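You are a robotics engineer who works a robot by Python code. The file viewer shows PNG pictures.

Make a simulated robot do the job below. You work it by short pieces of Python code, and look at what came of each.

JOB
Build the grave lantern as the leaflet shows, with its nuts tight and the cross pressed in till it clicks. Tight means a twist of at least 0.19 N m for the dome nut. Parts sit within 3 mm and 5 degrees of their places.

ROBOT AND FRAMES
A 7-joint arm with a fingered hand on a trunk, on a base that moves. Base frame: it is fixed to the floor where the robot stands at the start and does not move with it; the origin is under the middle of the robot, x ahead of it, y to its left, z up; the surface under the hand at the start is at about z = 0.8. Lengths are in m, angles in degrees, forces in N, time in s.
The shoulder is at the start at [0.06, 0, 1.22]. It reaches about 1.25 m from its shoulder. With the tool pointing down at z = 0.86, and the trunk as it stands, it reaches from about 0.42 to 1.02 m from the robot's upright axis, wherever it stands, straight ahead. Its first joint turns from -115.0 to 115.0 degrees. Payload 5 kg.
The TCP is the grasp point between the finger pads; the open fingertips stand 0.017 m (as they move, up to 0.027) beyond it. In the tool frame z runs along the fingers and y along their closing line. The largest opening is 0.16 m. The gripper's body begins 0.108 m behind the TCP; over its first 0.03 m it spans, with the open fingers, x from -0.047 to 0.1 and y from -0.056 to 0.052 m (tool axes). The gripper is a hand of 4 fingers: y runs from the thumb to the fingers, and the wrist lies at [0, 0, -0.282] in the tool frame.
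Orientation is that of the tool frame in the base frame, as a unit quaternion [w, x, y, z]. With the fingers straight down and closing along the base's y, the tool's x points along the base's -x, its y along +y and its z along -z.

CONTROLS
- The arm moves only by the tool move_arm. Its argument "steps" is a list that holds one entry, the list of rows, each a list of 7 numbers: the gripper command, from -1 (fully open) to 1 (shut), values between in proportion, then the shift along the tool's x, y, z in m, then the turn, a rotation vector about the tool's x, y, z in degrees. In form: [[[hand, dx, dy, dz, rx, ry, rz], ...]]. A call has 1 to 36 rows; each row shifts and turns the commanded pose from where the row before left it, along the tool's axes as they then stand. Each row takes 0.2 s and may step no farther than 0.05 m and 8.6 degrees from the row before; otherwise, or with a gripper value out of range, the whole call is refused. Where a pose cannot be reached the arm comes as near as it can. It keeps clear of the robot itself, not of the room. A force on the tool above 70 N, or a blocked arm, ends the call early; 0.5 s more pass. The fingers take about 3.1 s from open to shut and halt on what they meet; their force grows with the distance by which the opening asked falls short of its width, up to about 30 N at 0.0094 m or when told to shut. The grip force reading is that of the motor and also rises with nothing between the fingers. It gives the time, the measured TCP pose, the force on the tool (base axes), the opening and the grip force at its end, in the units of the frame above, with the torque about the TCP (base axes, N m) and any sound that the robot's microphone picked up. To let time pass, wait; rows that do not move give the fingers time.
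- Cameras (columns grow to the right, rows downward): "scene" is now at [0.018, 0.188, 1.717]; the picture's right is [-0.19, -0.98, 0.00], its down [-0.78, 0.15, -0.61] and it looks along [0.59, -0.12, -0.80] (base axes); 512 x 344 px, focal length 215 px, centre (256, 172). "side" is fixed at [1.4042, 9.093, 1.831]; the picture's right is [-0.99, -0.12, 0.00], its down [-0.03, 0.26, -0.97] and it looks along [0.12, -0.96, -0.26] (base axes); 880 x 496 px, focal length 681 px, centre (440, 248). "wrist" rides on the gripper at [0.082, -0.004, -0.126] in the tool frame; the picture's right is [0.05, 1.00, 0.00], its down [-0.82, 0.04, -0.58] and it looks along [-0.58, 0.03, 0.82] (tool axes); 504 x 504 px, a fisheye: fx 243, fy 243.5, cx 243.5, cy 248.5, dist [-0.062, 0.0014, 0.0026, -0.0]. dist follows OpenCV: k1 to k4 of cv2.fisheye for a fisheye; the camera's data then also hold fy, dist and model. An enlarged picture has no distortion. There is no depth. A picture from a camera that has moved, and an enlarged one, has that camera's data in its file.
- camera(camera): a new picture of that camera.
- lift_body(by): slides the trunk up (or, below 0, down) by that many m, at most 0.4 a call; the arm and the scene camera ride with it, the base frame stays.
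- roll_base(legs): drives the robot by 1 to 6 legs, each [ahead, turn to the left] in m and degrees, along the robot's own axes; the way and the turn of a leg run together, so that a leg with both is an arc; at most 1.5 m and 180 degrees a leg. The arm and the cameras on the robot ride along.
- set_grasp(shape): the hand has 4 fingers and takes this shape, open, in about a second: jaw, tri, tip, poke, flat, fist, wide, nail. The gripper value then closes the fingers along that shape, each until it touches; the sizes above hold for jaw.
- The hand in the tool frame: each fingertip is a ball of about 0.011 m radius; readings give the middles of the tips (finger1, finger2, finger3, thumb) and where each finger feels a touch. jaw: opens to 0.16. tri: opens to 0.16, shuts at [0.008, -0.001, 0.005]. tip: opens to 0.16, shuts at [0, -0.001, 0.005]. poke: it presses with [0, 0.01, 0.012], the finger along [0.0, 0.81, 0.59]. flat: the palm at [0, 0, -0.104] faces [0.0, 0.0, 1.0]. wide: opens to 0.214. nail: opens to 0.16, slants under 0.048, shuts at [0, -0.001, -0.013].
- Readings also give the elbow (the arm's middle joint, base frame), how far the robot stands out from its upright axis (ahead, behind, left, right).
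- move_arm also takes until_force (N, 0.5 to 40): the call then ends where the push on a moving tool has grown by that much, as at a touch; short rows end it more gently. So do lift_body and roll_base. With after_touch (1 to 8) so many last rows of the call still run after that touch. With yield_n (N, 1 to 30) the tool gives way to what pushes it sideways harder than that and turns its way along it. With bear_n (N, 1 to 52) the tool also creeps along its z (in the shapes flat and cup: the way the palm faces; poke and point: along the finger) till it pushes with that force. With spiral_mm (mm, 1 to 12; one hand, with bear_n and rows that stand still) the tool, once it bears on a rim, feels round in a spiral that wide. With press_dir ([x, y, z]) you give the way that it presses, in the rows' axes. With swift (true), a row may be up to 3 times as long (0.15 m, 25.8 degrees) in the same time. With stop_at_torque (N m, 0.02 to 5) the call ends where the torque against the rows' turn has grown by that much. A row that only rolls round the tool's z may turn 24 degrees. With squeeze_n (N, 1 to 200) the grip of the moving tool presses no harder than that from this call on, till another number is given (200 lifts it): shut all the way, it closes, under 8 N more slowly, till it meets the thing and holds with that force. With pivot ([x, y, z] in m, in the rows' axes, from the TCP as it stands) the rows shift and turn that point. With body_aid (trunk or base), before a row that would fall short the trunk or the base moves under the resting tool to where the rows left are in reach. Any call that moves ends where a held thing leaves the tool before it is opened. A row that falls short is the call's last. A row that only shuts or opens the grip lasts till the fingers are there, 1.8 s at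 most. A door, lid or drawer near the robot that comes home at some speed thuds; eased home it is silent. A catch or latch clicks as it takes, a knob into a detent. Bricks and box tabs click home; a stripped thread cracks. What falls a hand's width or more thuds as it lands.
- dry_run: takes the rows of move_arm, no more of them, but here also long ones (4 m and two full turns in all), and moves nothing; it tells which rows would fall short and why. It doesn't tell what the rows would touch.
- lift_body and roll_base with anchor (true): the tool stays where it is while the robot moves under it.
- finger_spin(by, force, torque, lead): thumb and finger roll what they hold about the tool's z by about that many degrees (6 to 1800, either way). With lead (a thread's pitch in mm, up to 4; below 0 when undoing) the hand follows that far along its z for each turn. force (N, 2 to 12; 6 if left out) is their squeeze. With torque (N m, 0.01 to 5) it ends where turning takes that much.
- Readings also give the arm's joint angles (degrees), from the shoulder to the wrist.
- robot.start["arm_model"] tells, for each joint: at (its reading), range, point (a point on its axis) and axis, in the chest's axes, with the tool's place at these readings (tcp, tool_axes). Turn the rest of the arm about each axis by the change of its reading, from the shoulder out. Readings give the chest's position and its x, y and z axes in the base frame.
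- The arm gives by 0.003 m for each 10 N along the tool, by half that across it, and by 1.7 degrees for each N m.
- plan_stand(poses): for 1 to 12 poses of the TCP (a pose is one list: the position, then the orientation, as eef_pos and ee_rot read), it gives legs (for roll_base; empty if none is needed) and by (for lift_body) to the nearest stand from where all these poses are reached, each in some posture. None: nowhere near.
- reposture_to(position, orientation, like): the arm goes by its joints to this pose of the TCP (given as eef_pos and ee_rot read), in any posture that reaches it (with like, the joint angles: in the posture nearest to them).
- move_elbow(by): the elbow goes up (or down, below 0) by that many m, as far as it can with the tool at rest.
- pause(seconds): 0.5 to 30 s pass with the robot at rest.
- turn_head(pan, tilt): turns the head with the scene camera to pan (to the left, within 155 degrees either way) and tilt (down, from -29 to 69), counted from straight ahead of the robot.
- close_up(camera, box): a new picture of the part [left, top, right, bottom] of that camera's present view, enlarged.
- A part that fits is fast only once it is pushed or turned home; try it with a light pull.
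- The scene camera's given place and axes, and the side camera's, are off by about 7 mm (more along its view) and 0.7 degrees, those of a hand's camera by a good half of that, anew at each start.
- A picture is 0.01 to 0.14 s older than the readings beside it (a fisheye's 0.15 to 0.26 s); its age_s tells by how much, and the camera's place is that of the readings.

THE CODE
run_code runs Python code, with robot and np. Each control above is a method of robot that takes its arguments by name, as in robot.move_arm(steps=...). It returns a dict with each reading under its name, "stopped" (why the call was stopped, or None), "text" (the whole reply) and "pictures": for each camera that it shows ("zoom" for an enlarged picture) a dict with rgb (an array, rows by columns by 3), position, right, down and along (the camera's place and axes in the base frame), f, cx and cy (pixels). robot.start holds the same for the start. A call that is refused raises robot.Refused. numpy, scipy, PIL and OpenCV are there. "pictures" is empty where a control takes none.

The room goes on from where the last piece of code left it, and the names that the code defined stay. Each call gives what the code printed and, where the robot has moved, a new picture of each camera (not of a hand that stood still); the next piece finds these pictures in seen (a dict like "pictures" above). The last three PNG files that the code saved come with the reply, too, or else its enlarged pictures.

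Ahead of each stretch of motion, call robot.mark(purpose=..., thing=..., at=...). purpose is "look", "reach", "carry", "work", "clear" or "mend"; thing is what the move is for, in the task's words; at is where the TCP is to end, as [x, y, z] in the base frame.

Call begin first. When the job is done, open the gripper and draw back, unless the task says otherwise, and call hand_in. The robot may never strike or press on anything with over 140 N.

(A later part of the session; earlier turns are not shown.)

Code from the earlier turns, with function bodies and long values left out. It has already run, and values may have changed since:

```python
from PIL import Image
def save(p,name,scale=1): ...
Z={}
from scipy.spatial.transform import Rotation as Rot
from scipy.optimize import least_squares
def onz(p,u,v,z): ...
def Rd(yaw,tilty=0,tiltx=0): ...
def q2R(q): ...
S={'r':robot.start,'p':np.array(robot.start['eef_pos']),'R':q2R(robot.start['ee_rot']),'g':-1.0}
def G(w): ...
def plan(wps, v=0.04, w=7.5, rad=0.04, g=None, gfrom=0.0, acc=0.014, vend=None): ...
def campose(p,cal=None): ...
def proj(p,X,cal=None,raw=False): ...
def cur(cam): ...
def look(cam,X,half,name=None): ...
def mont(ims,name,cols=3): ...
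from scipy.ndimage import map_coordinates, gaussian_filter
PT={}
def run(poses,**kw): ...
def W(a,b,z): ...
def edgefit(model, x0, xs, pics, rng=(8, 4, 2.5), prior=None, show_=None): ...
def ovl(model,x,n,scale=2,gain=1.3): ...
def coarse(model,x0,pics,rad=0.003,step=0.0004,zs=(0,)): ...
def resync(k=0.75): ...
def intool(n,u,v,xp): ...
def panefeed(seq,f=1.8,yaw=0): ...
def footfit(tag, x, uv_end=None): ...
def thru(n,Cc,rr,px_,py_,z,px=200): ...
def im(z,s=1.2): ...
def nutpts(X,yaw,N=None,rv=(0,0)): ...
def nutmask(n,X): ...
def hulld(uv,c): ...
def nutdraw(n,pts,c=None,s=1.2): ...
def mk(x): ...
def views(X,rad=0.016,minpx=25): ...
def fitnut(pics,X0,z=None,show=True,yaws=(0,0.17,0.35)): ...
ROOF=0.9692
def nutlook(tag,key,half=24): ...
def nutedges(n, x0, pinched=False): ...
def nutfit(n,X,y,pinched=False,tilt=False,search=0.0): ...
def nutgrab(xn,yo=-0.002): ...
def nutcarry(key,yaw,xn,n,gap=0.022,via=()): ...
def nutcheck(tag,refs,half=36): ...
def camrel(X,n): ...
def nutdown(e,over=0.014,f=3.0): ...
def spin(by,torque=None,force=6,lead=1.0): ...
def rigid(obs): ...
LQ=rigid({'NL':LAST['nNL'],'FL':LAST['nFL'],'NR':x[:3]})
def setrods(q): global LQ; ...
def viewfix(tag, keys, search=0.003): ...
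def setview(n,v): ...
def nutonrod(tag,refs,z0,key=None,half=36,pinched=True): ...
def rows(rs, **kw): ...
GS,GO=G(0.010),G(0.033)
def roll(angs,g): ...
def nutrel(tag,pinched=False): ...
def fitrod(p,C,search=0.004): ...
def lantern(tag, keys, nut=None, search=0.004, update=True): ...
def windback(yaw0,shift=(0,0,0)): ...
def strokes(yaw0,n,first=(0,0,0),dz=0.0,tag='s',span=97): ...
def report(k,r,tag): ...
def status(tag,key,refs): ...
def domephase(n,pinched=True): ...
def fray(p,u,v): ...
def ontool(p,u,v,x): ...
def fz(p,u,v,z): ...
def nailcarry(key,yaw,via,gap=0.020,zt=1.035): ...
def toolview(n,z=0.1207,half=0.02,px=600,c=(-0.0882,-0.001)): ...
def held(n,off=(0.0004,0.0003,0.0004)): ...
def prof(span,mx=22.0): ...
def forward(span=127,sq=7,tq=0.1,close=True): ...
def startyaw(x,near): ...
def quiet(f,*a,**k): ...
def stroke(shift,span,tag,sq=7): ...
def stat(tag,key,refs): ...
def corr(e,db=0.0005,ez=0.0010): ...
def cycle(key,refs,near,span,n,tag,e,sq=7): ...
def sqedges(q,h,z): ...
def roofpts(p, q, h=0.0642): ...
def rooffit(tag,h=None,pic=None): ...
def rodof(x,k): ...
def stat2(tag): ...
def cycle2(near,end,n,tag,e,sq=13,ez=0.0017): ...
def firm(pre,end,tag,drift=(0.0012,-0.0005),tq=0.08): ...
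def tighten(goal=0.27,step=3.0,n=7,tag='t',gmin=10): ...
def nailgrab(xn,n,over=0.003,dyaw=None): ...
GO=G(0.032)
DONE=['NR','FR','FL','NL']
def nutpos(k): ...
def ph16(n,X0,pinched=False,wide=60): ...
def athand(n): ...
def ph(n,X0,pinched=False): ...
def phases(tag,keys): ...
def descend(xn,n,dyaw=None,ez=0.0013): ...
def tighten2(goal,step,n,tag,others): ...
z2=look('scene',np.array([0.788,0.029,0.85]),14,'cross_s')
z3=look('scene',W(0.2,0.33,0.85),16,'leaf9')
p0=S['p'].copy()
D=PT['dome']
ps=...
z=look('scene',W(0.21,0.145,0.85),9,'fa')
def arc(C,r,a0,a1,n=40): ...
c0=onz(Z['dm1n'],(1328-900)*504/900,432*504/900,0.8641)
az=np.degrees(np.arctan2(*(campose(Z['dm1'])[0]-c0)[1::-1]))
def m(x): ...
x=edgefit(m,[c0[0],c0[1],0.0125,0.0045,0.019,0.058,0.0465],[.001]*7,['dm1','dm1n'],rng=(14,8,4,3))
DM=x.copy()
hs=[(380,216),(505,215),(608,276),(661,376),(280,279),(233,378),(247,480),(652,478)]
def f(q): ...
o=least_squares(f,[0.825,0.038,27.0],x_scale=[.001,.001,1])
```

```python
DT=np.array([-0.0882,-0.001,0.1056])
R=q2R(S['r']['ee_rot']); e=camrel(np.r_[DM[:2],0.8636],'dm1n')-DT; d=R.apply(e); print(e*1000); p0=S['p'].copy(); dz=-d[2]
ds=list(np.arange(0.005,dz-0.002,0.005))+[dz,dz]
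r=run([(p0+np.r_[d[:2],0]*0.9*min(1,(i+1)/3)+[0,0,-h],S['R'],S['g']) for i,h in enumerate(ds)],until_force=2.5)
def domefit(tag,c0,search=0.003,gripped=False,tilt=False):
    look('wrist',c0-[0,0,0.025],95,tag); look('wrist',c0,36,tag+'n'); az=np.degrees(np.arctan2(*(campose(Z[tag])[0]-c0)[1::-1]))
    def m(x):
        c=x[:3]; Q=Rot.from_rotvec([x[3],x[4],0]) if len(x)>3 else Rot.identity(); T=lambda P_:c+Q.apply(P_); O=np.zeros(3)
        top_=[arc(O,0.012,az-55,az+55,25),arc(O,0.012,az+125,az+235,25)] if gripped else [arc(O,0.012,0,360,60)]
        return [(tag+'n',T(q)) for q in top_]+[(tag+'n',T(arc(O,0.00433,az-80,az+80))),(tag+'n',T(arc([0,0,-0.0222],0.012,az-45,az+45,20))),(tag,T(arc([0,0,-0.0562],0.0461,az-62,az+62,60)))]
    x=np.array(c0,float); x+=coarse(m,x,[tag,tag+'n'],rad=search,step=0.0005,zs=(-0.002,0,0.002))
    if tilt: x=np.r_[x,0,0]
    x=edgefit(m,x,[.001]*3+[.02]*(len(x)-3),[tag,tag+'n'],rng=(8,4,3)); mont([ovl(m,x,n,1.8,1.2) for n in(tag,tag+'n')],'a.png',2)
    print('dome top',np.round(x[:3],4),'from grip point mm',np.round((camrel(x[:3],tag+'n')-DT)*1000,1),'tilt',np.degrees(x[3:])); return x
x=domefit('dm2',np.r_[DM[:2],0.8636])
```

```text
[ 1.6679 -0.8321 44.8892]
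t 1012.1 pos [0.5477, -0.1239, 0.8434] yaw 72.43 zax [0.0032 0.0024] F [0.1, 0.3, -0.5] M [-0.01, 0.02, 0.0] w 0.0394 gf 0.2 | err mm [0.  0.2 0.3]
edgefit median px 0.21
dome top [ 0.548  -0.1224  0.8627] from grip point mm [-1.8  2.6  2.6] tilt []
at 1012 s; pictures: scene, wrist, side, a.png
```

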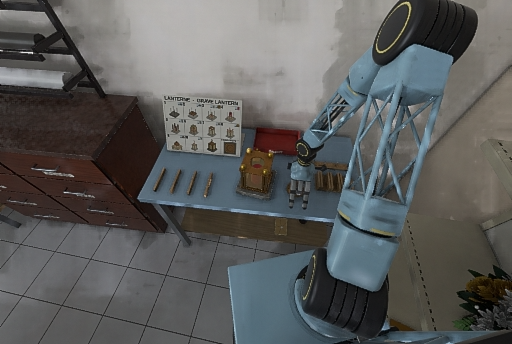

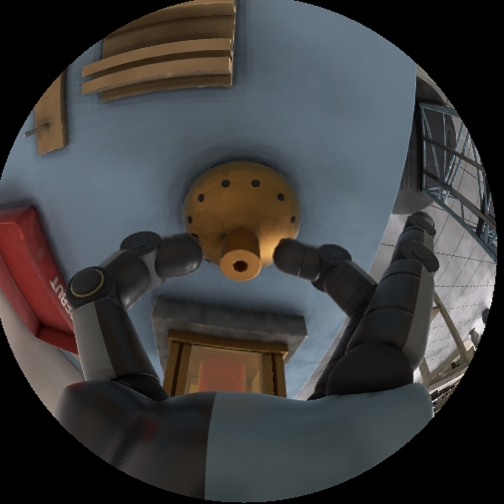

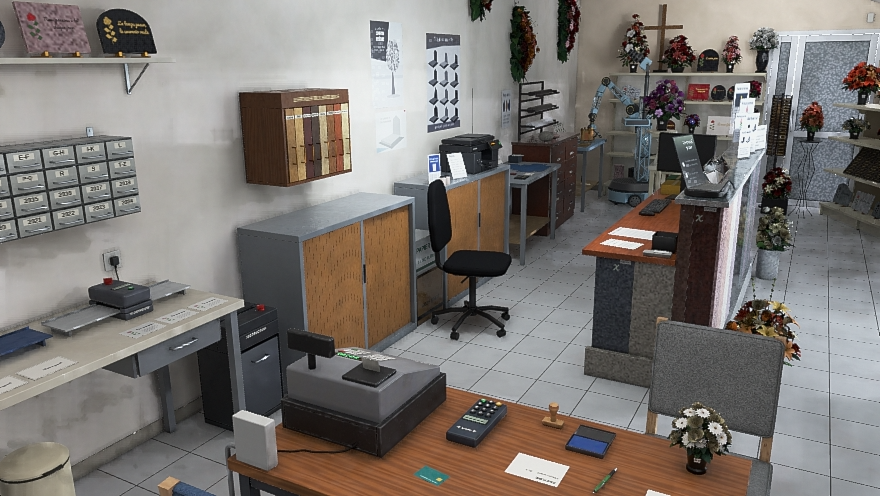

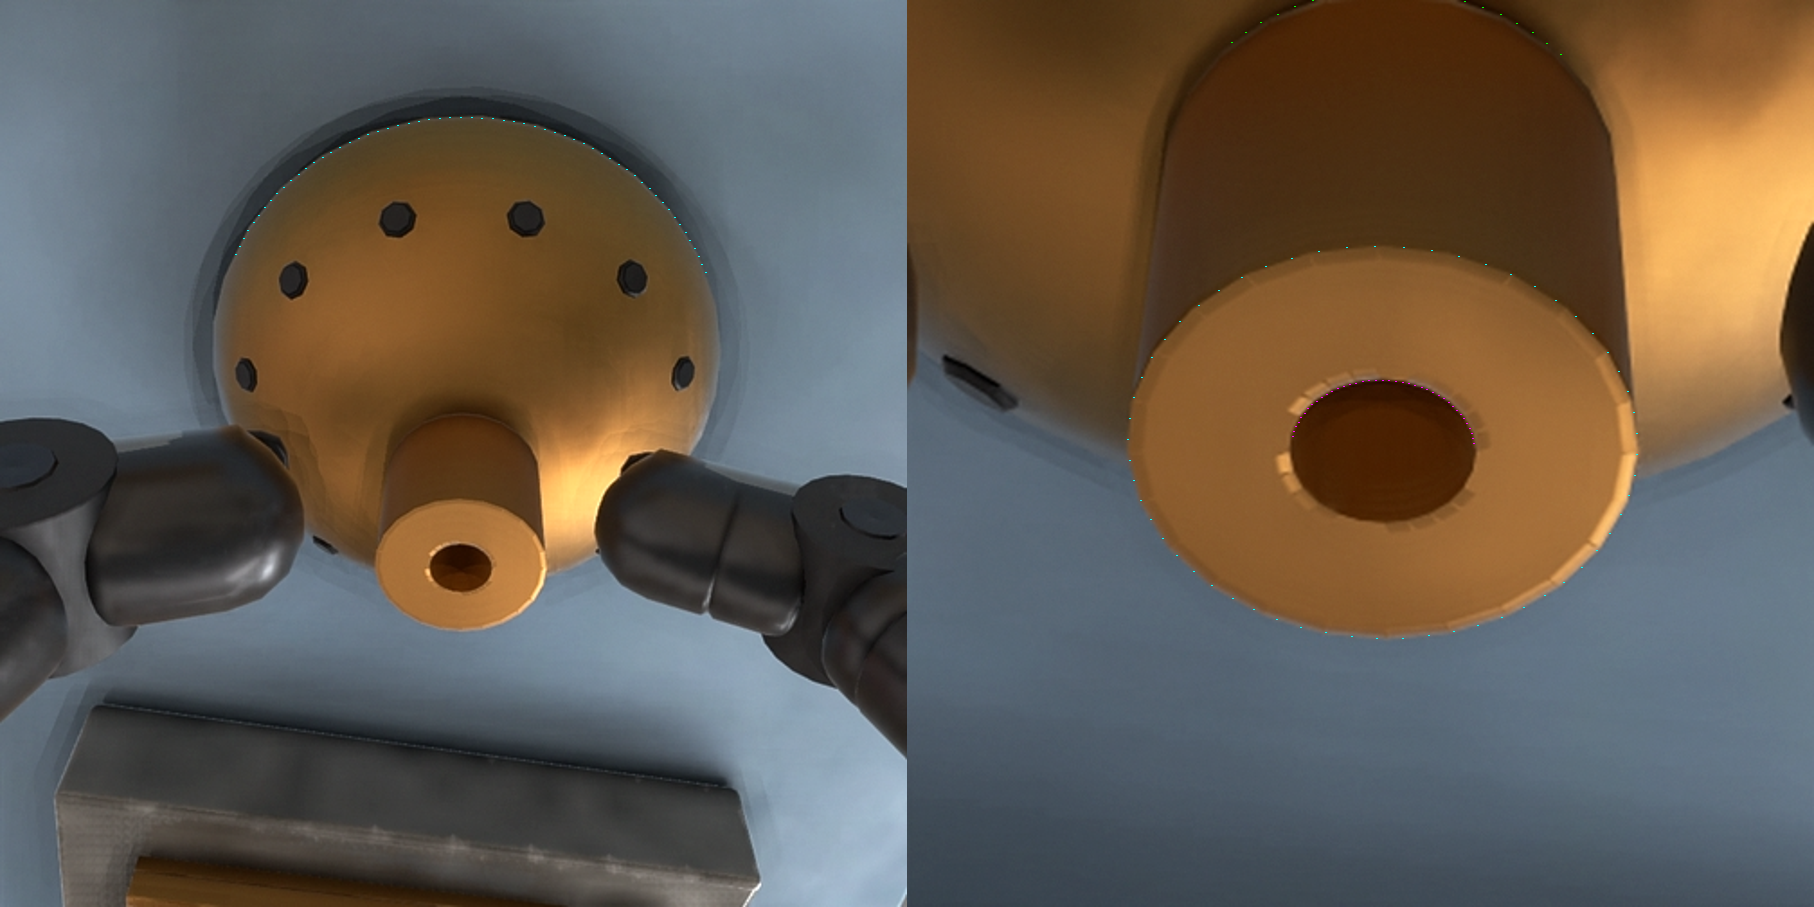

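```python
r=rows([[G(0.036),-0.0018,0.0022,0.0024,0,0,0],[GS,0,0,0,0,0,0],[GS,0,0,0,0,0,0]],squeeze_n=14)
if r['gripper_force']<10: r=rows([[GS,0,0,0,0,0,0]]*2)
if r['gripper_force']>=10 and not r['stopped']:
    robot.mark(purpose="carry",thing="dome",at=[0.624,0.061,1.005])
    r=rows([[GS,0,0,-d,0,0,0] for d in(0.004,0.008,0.012,0.008,0.003,0)])
    c0=campose(cur('wrist'))[0]+q2R(r['ee_rot']).apply(DT); x=domefit('dm3',c0,gripped=True,tilt=True); xd=x.copy()
```

```text
t 1014.0 pos [0.5458, -0.1227, 0.8413] yaw 72.43 zax [0.0032 0.0024] F [0.1, -0.1, -0.1] M [0.03, 0.03, 0.01] w 0.018 gf 14.6 | err mm [-0.3 -1.   0.6]
   >> mean force: [0.33, -0.28, 0.3]
   >> touch: [-, [-0.0006, 0.0104, -0.0112], -, [0.0004, -0.0131, -0.015]]
t 1015.4 pos [0.5458, -0.1212, 0.8758] yaw 72.43 zax [0.0032 0.0024] F [-1.1, 0.3, -3.4] M [-0.03, 0.02, 0.0] w 0.0169 gf 13.7 | err mm [-0.3  0.5  0.1]
   >> touch: [-, [-0.0015, 0.0104, -0.0113], -, [0.0001, -0.0117, -0.0136]]
edgefit median px 0.20
dome top [ 0.5464 -0.1202  0.8971] from grip point mm [-1.2  0.6 -1.6] tilt [-1.5652 -1.914 ]
at 1015 s; pictures: scene, wrist, side, a.png
```

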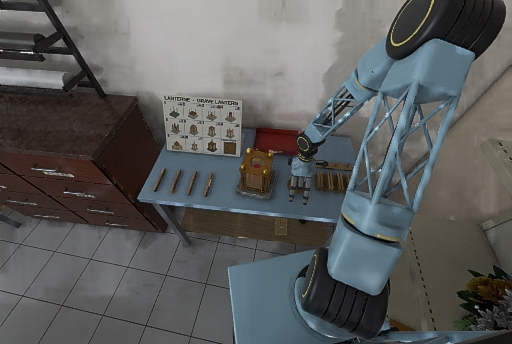

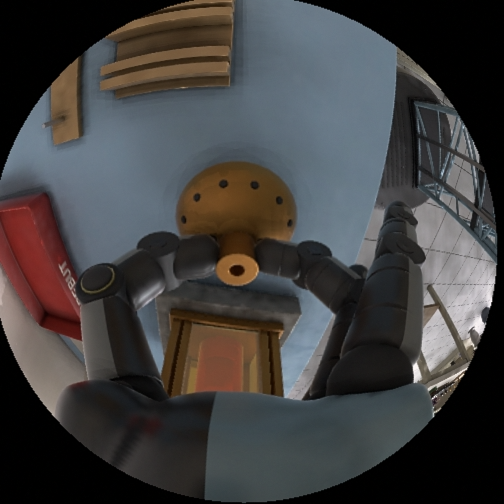

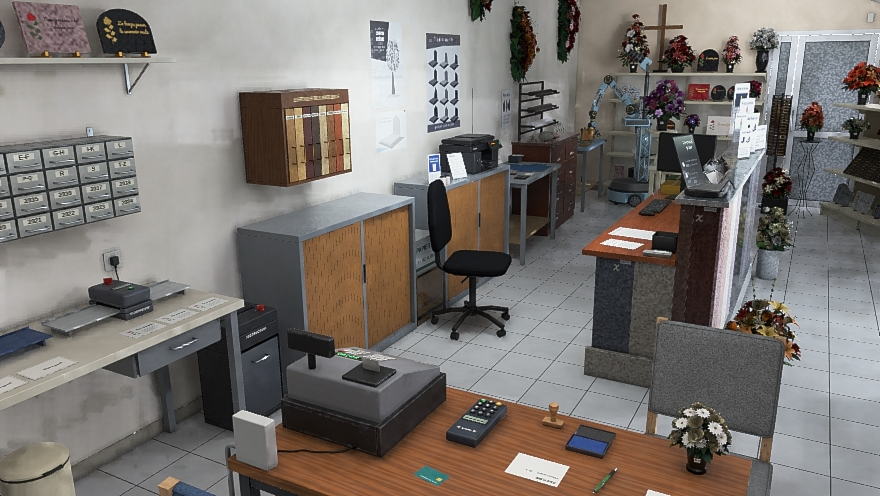

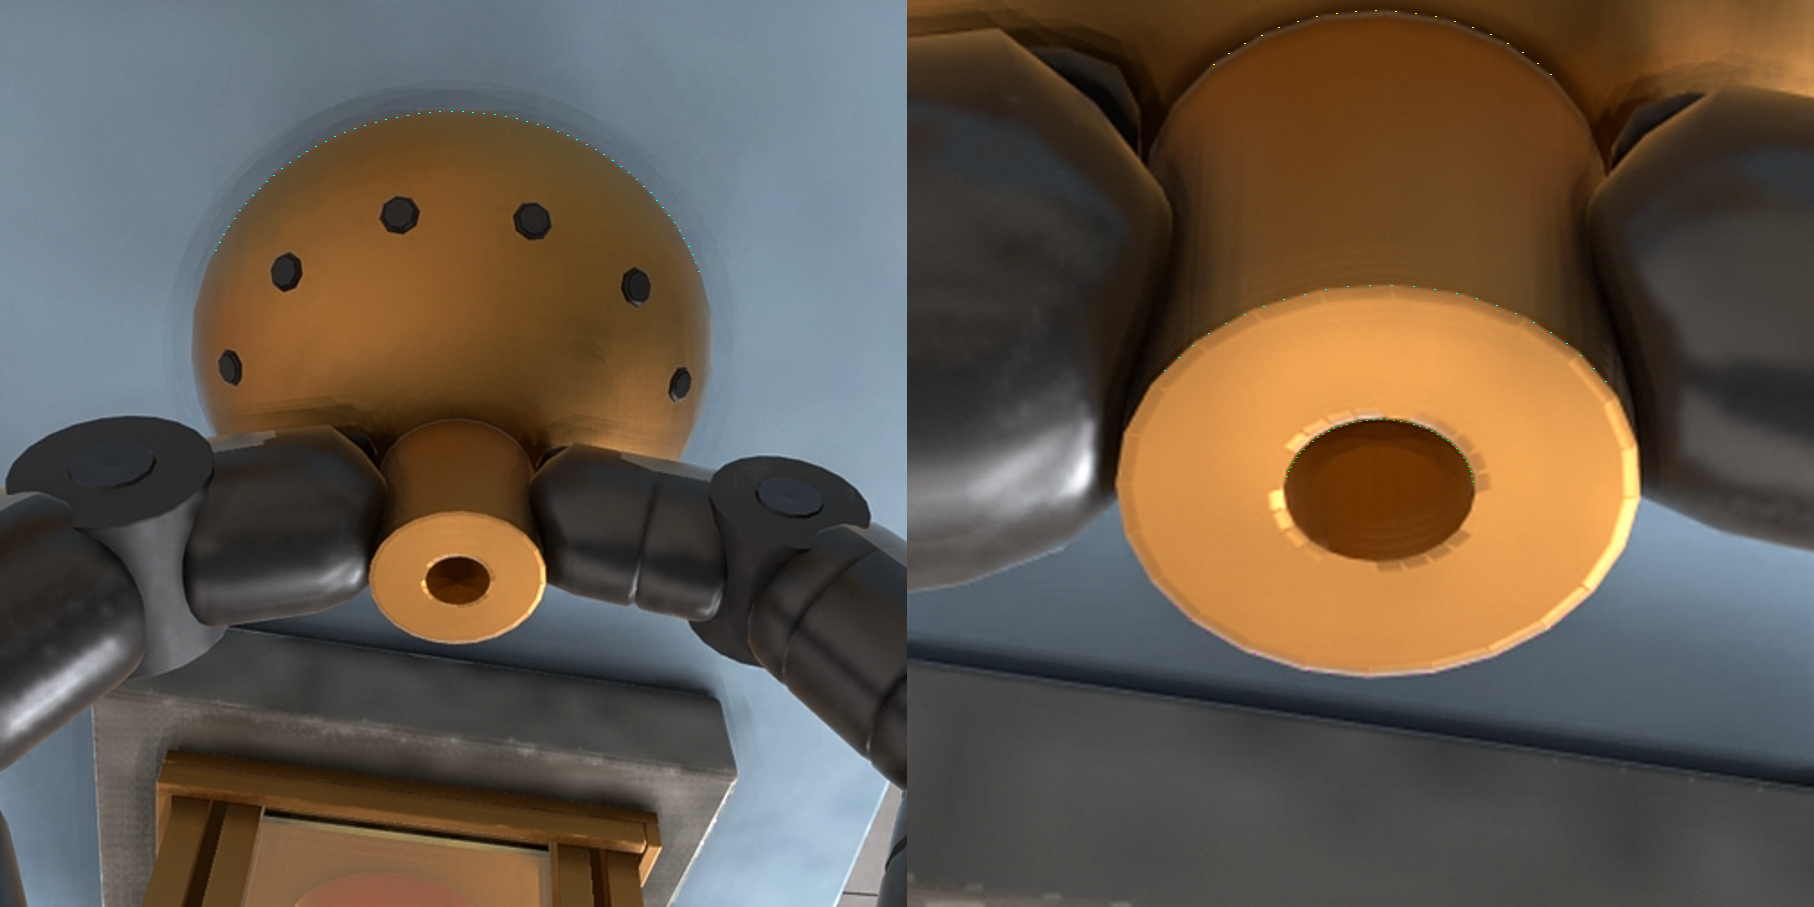

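```python
def vents(tag,x):
    Q=Rot.from_rotvec([x[3],x[4],0]) if len(x)>3 else Rot.identity(); az=np.degrees(np.arctan2(*(campose(Z[tag])[0]-x[:3])[1::-1]))
    th=az+np.arange(-60,60,0.25); g=np.asarray(Z[tag]['rgb']).astype(float)[...,0]; v=0
    for dr in(-0.0006,0,0.0006):
        Pn=x[:3]+Q.apply(np.c_[(0.0373+dr)*np.cos(np.radians(th)),(0.0373+dr)*np.sin(np.radians(th)),np.full(len(th),-0.0386-dr)]); uv=proj(Z[tag],Pn)-0.5; v=v+(map_coordinates(g,[uv[:,1],uv[:,0]],order=1)<60)
    return np.degrees(np.angle((v*np.exp(1j*np.radians(th)*12)).sum()))/12%30
va=vents('dm3',xd); dyaw=(4.0-va+15)%30-15; print(va,dyaw,vents('dm1',np.r_[DM[:2],0.8641]))
resync(0.5); p0=S['p'].copy(); R=q2R(S['r']['ee_rot']); Rn=Rot.from_euler('z',dyaw,degrees=True)*S['R']
bot=xd[:3]+Rot.from_rotvec([xd[3],xd[4],0]).apply([0,0,-0.060]); rel=R.inv().apply(bot-np.array(S['r']['eef_pos'])); print(rel*1000)
t=np.r_[LQ[:2],ROOF+0.022]-Rn.apply(rel); print(t)
ps=plan([(np.r_[p0[:2],1.065],None),(np.r_[t[:2],1.065],Rn),(t,None)],rad=0.035,v=0.035,acc=0.006)
r=run(ps+[ps[-1]],squeeze_n=20)
c0=campose(cur('wrist'))[0]+q2R(r['ee_rot']).apply(camrel(xd[:3],'dm3n')); xd=domefit('dm4',c0,gripped=True,tilt=True)
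X=phases('dm4',['NR','FR'])
```

```text
26.563857362446203 7.436142637553797 0.5350654963399512
[-0.0142 -2.5893 38.627 ]
[0.6214 0.0614 1.0298]
t 1019.2 pos [0.6195, 0.0626, 1.0304] yaw 80.02 zax [-0.0008  0.0072] F [-0.2, 0.9, -2.8] M [0.0, 0.0, 0.0] w 0.0157 gf 17.9 | err mm [-1.9  1.2  0.6]
   >> touch: [-, [-0.0019, 0.0104, -0.0115], -, [0.0012, -0.0127, -0.0135]]
edgefit median px 0.23
dome top [0.6216 0.0632 1.0512] from grip point mm [-1.   1.  -1.4] tilt [-0.8647 -1.7509]
   t 1019.2 frame 0.2 corner angles {'NR': 10.0, 'FR': 4.1}
at 1019 s; pictures: scene, wrist, side, a.png
```

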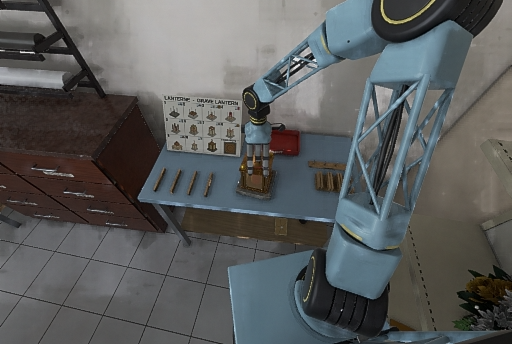

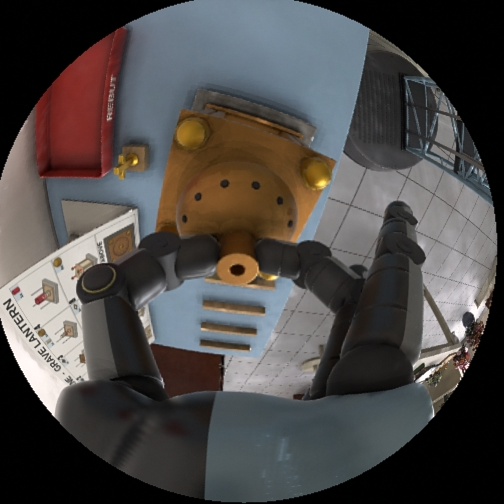

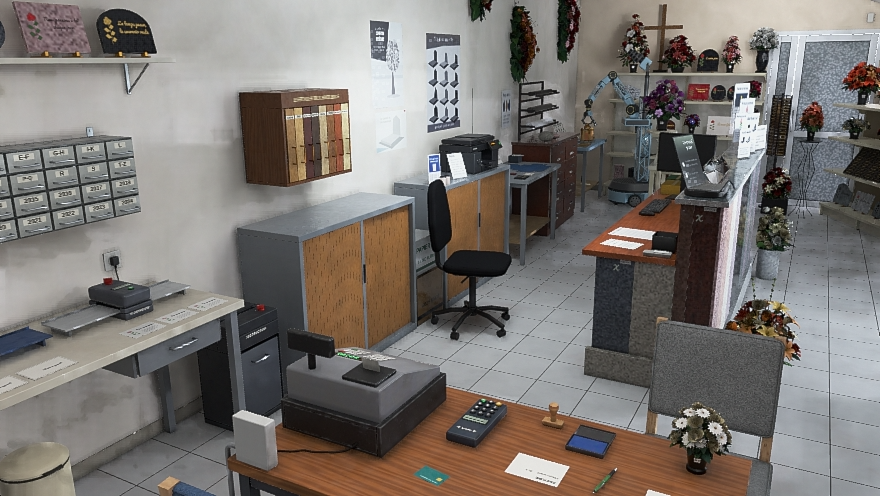

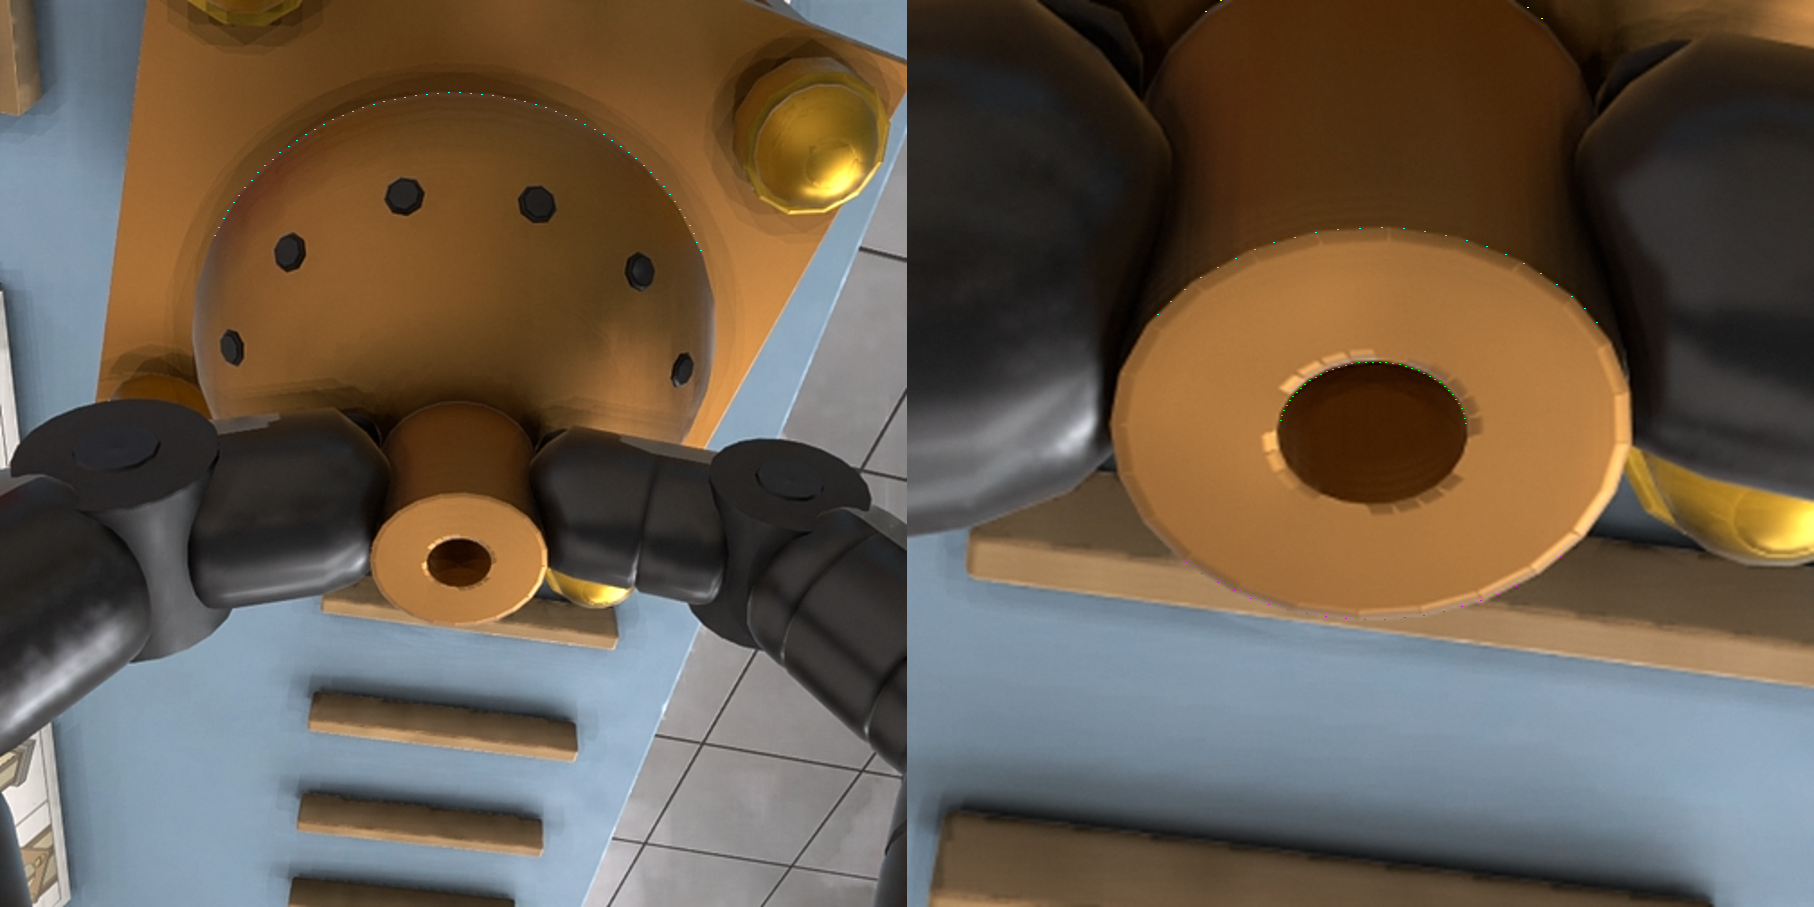

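```python
def centre_from(X):
    a_,b_=X['NR'][:3],X['FR'][:3]; d=(b_-a_)[:2]; L=np.linalg.norm(d); u=d/L
    print('nut spacing %.2f'%(L*1000),'z',np.round((np.r_[a_[2],b_[2]]-ROOF-0.0038)*1000,1),'yaw %.2f'%np.degrees(np.arctan2(u[1],u[0])))
    return np.r_[(a_+b_)[:2]/2+0.05*np.array([-u[1],u[0]]),(a_[2]+b_[2])/2-0.0038]
def spigot(xd): return xd[:3]+Rot.from_rotvec([xd[3],xd[4],0]).apply([0,0,-0.064])
Cc=centre_from(X); e=spigot(xd)-Cc; print(Cc,e*1000,'vents',vents('dm4',xd))
def roofpts(p,q,h=0.0642):
    out=[]; ts=np.linspace(0.02,0.98,49)
    for k,(a_,b_) in enumerate(sqedges(q,h,ROOF)):
        Xs=a_+ts[:,None]*(b_-a_); uv=proj(p,Xs); ok=(np.hypot(uv[:,0]-243.5,uv[:,1]-248.5)<238)&(uv[:,1]<222)&(uv[:,1]>4)&~((uv[:,0]>362)&(uv[:,1]>188))
        for kk in DONE:
            for dz in(0.008,0.016): ok&=np.linalg.norm(uv-proj(p,np.r_[PT['rod'+kk][:2],ROOF+dz]),axis=1)>21
        idx=np.where(ok)[0]
        for g in np.split(idx,np.where(np.diff(idx)>1)[0]+1):
            if len(g)>=4: out.append((k,ts[g]))
    return out
xr=rooffit('dm4')
```

```text
nut spacing 100.02 z [-1.9 -1.5] yaw -25.83
[0.6243 0.0605 0.9675] [-0.7862  1.734  19.6642] vents 3.3495455042641566
edgefit median px 0.11
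roof [0.6224 0.0564] yaw -26.13 dz -1.4 edges [0, 1, 2]
at 1019 s; pictures: b.png
```

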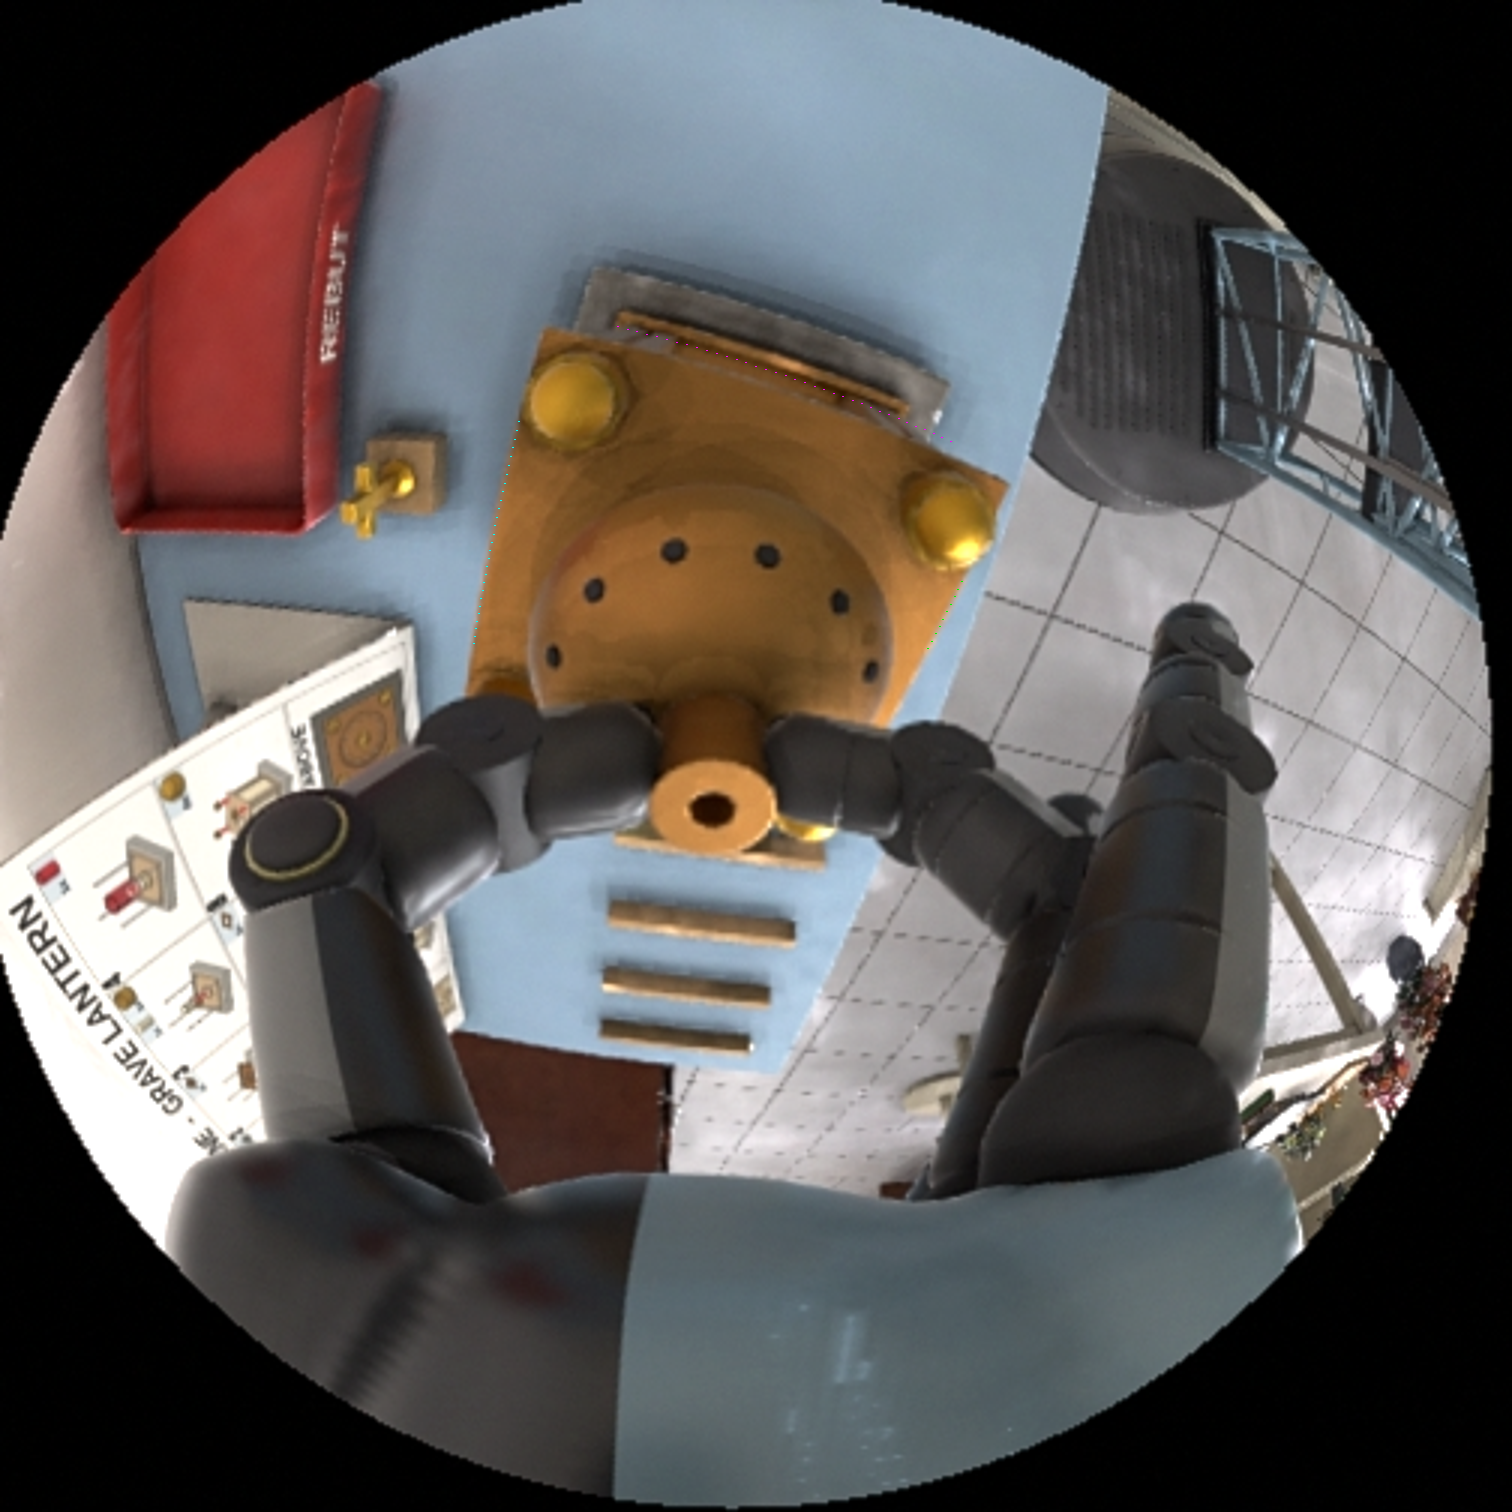

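```python
def levelmove(xd,e,h,n,k=0.9):
    o=np.array(S['r']['eef_pos']); arm=spigot(xd)-o; p0=S['p'].copy(); R0_=S['R']; ps=[]
    for i,hh in enumerate(h):
        f=min(1,(i+1)/n); Q=Rot.from_rotvec(-np.r_[xd[3:5],0]*f*k)
        ps.append((p0+arm-Q.apply(arm)-np.r_[e[:2],0]*f*k+[0,0,-hh],Q*R0_,S['g']))
    return ps
r=run(levelmove(xd,e,[0.004,0.008,0.012,0.015,0.015],3),until_force=4)
c0=campose(cur('wrist'))[0]+q2R(r['ee_rot']).apply(camrel(xd[:3],'dm4n')); xd=domefit('dm5',c0,gripped=True,tilt=True)
X=phases('dm5',['NR','FR']); Cc=centre_from(X); e=spigot(xd)-Cc; print(Cc,e*1000,'vents',vents('dm5',xd))
```

```text
t 1020.5 pos [0.6225, 0.0588, 1.0142] yaw 79.87 zax [-0.0272  0.0138] F [-0.3, -0.3, -2.1] M [-0.01, 0.01, 0.04] w 0.0157 gf 18.0 | err mm [-0.8 -0.4 -0.7]
   >> touch: [-, [-0.0009, 0.0114, -0.0111], -, [0.0015, -0.0116, -0.0136]]
edgefit median px 0.20
dome top [0.6239 0.0601 1.0361] from grip point mm [-1.   1.3 -1.3] tilt [-1.0837 -0.2448]
   t 1020.5 frame 0.2 corner angles {'NR': 10.0, 'FR': 4.0}
nut spacing 99.95 z [-1.  -0.5] yaw -25.80
[0.6234 0.0608 0.9685] [ 0.7789 -1.8858  3.6086] vents 3.138038187857162
at 1020 s; pictures: scene, wrist, side, a.png
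```

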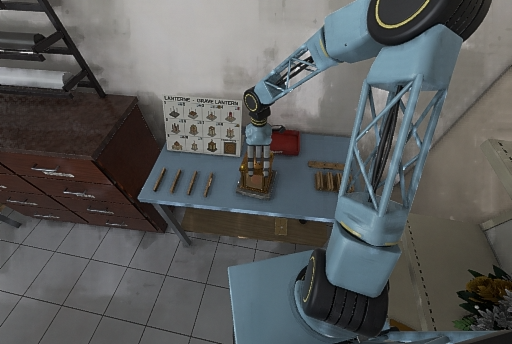

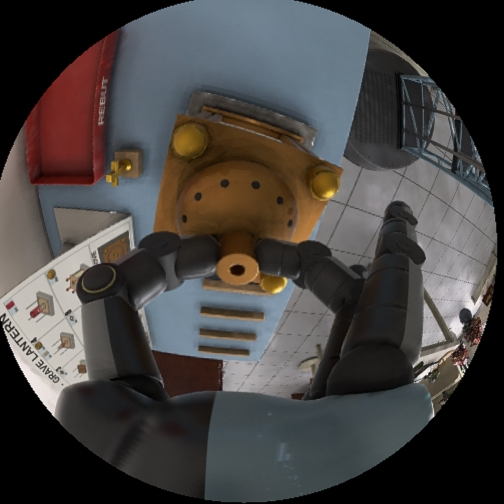

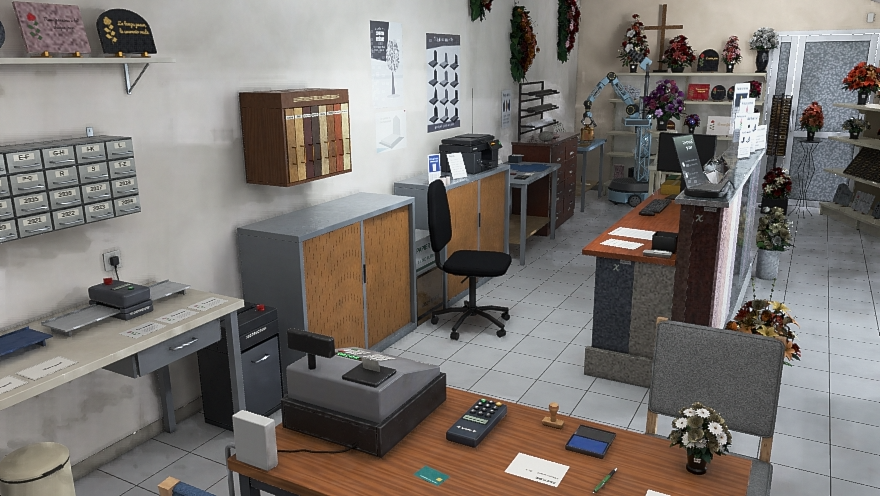

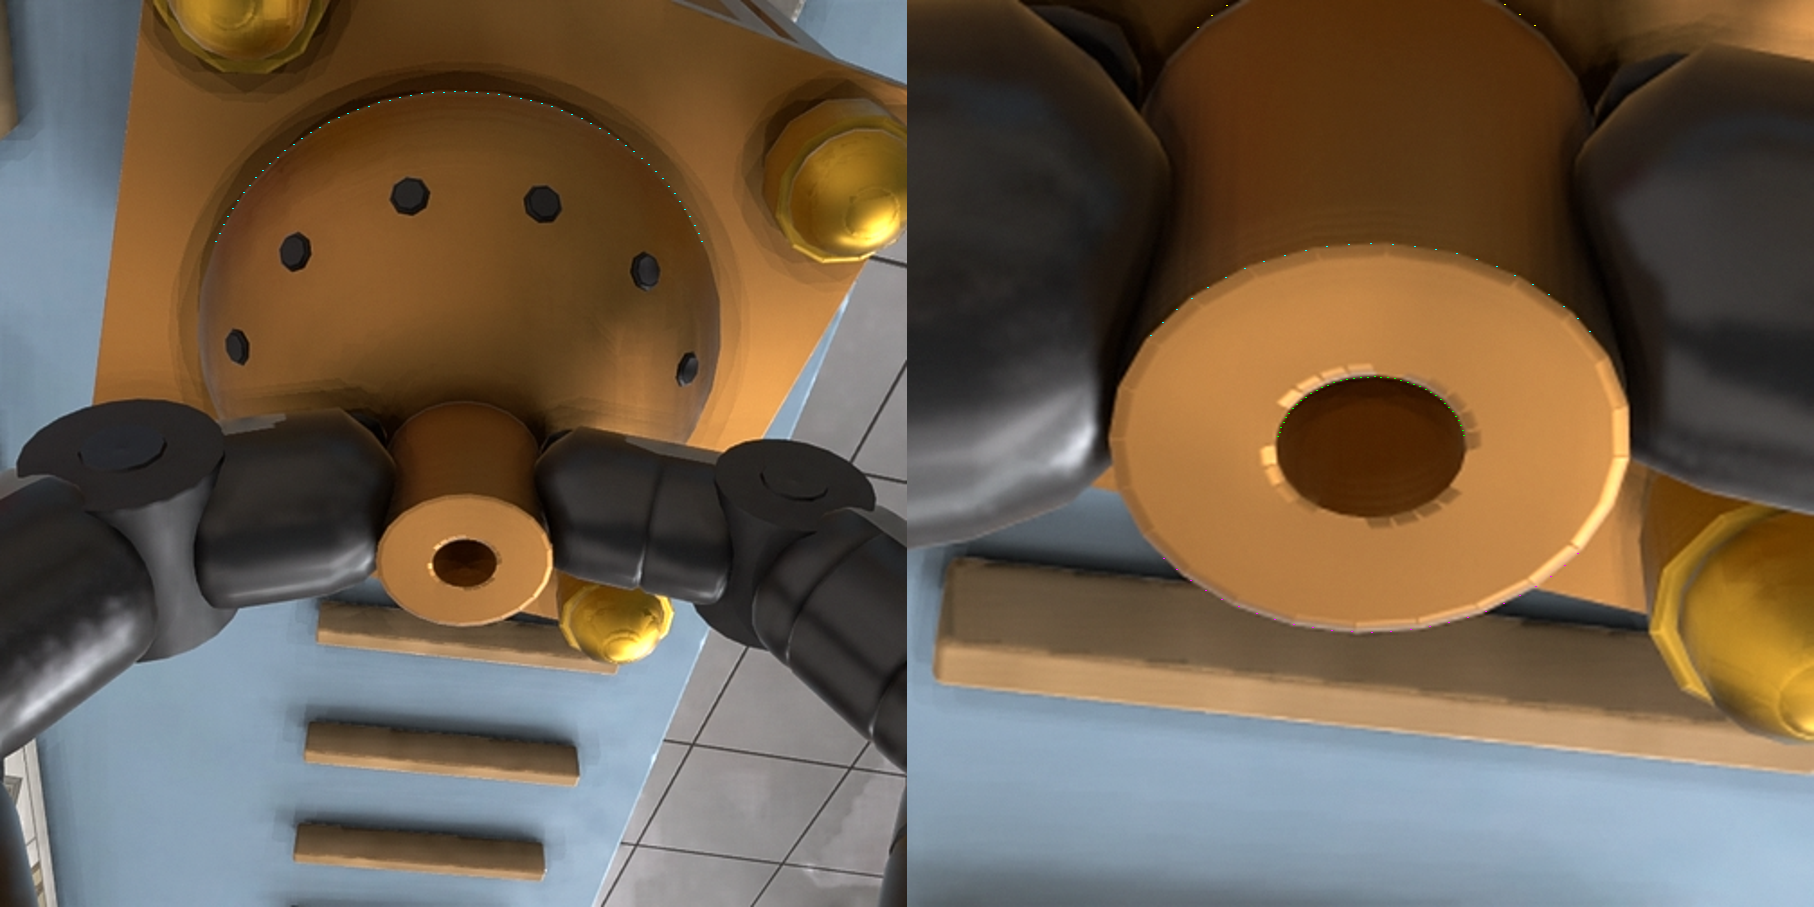

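```python
p0=S['p'].copy(); hs=[0.0005,0.0015,0.003,0.005,0.007,0.009,0.0105,0.012,0.0135,0.015]
r=run([(p0-np.r_[e[:2],0]*min(1,(i+1)/2)+[0,0,-h],S['R'],S['g']) for i,h in enumerate(hs)],until_force=4)
c0=campose(cur('wrist'))[0]+q2R(r['ee_rot']).apply(camrel(xd[:3],'dm5n')); xd=domefit('dm6',c0,gripped=True,tilt=True)
X=phases('dm6',['NR','FR']); Cc=centre_from(X); e=spigot(xd)-Cc; print(Cc,e*1000,'vents',vents('dm6',xd))
```

```text
t 1022.6 pos [0.6213, 0.0615, 1.0053] yaw 79.87 zax [-0.03   0.014] F [0.3, 0.8, -2.4] M [0.01, 0.02, 0.03] w 0.0129 gf 11.1 | err mm [-1.2  0.4  0. ]
   >> touch: [-, [-0.0016, 0.0095, -0.0038], -, [-0.0004, -0.0125, -0.004]]
   >> stopped in row 8: the force on the tool changed by as much as was asked; the commanded pose now lies on the row's line, as far along as the tool got
edgefit median px 0.21
dome top [0.6239 0.0612 1.0255] from grip point mm [-1.3  0.2  0.2] tilt [ 0.145  -0.0252]
   t 1022.6 frame 0.3 corner angles {'NR': 10.1, 'FR': 4.2}
nut spacing 99.94 z [-0.2  0.1] yaw -25.73
[0.6245 0.0595 0.9691] [-0.5773  1.8872 -7.6296] vents 27.865689629596268
at 1023 s; pictures: scene, wrist, side, a.png
```

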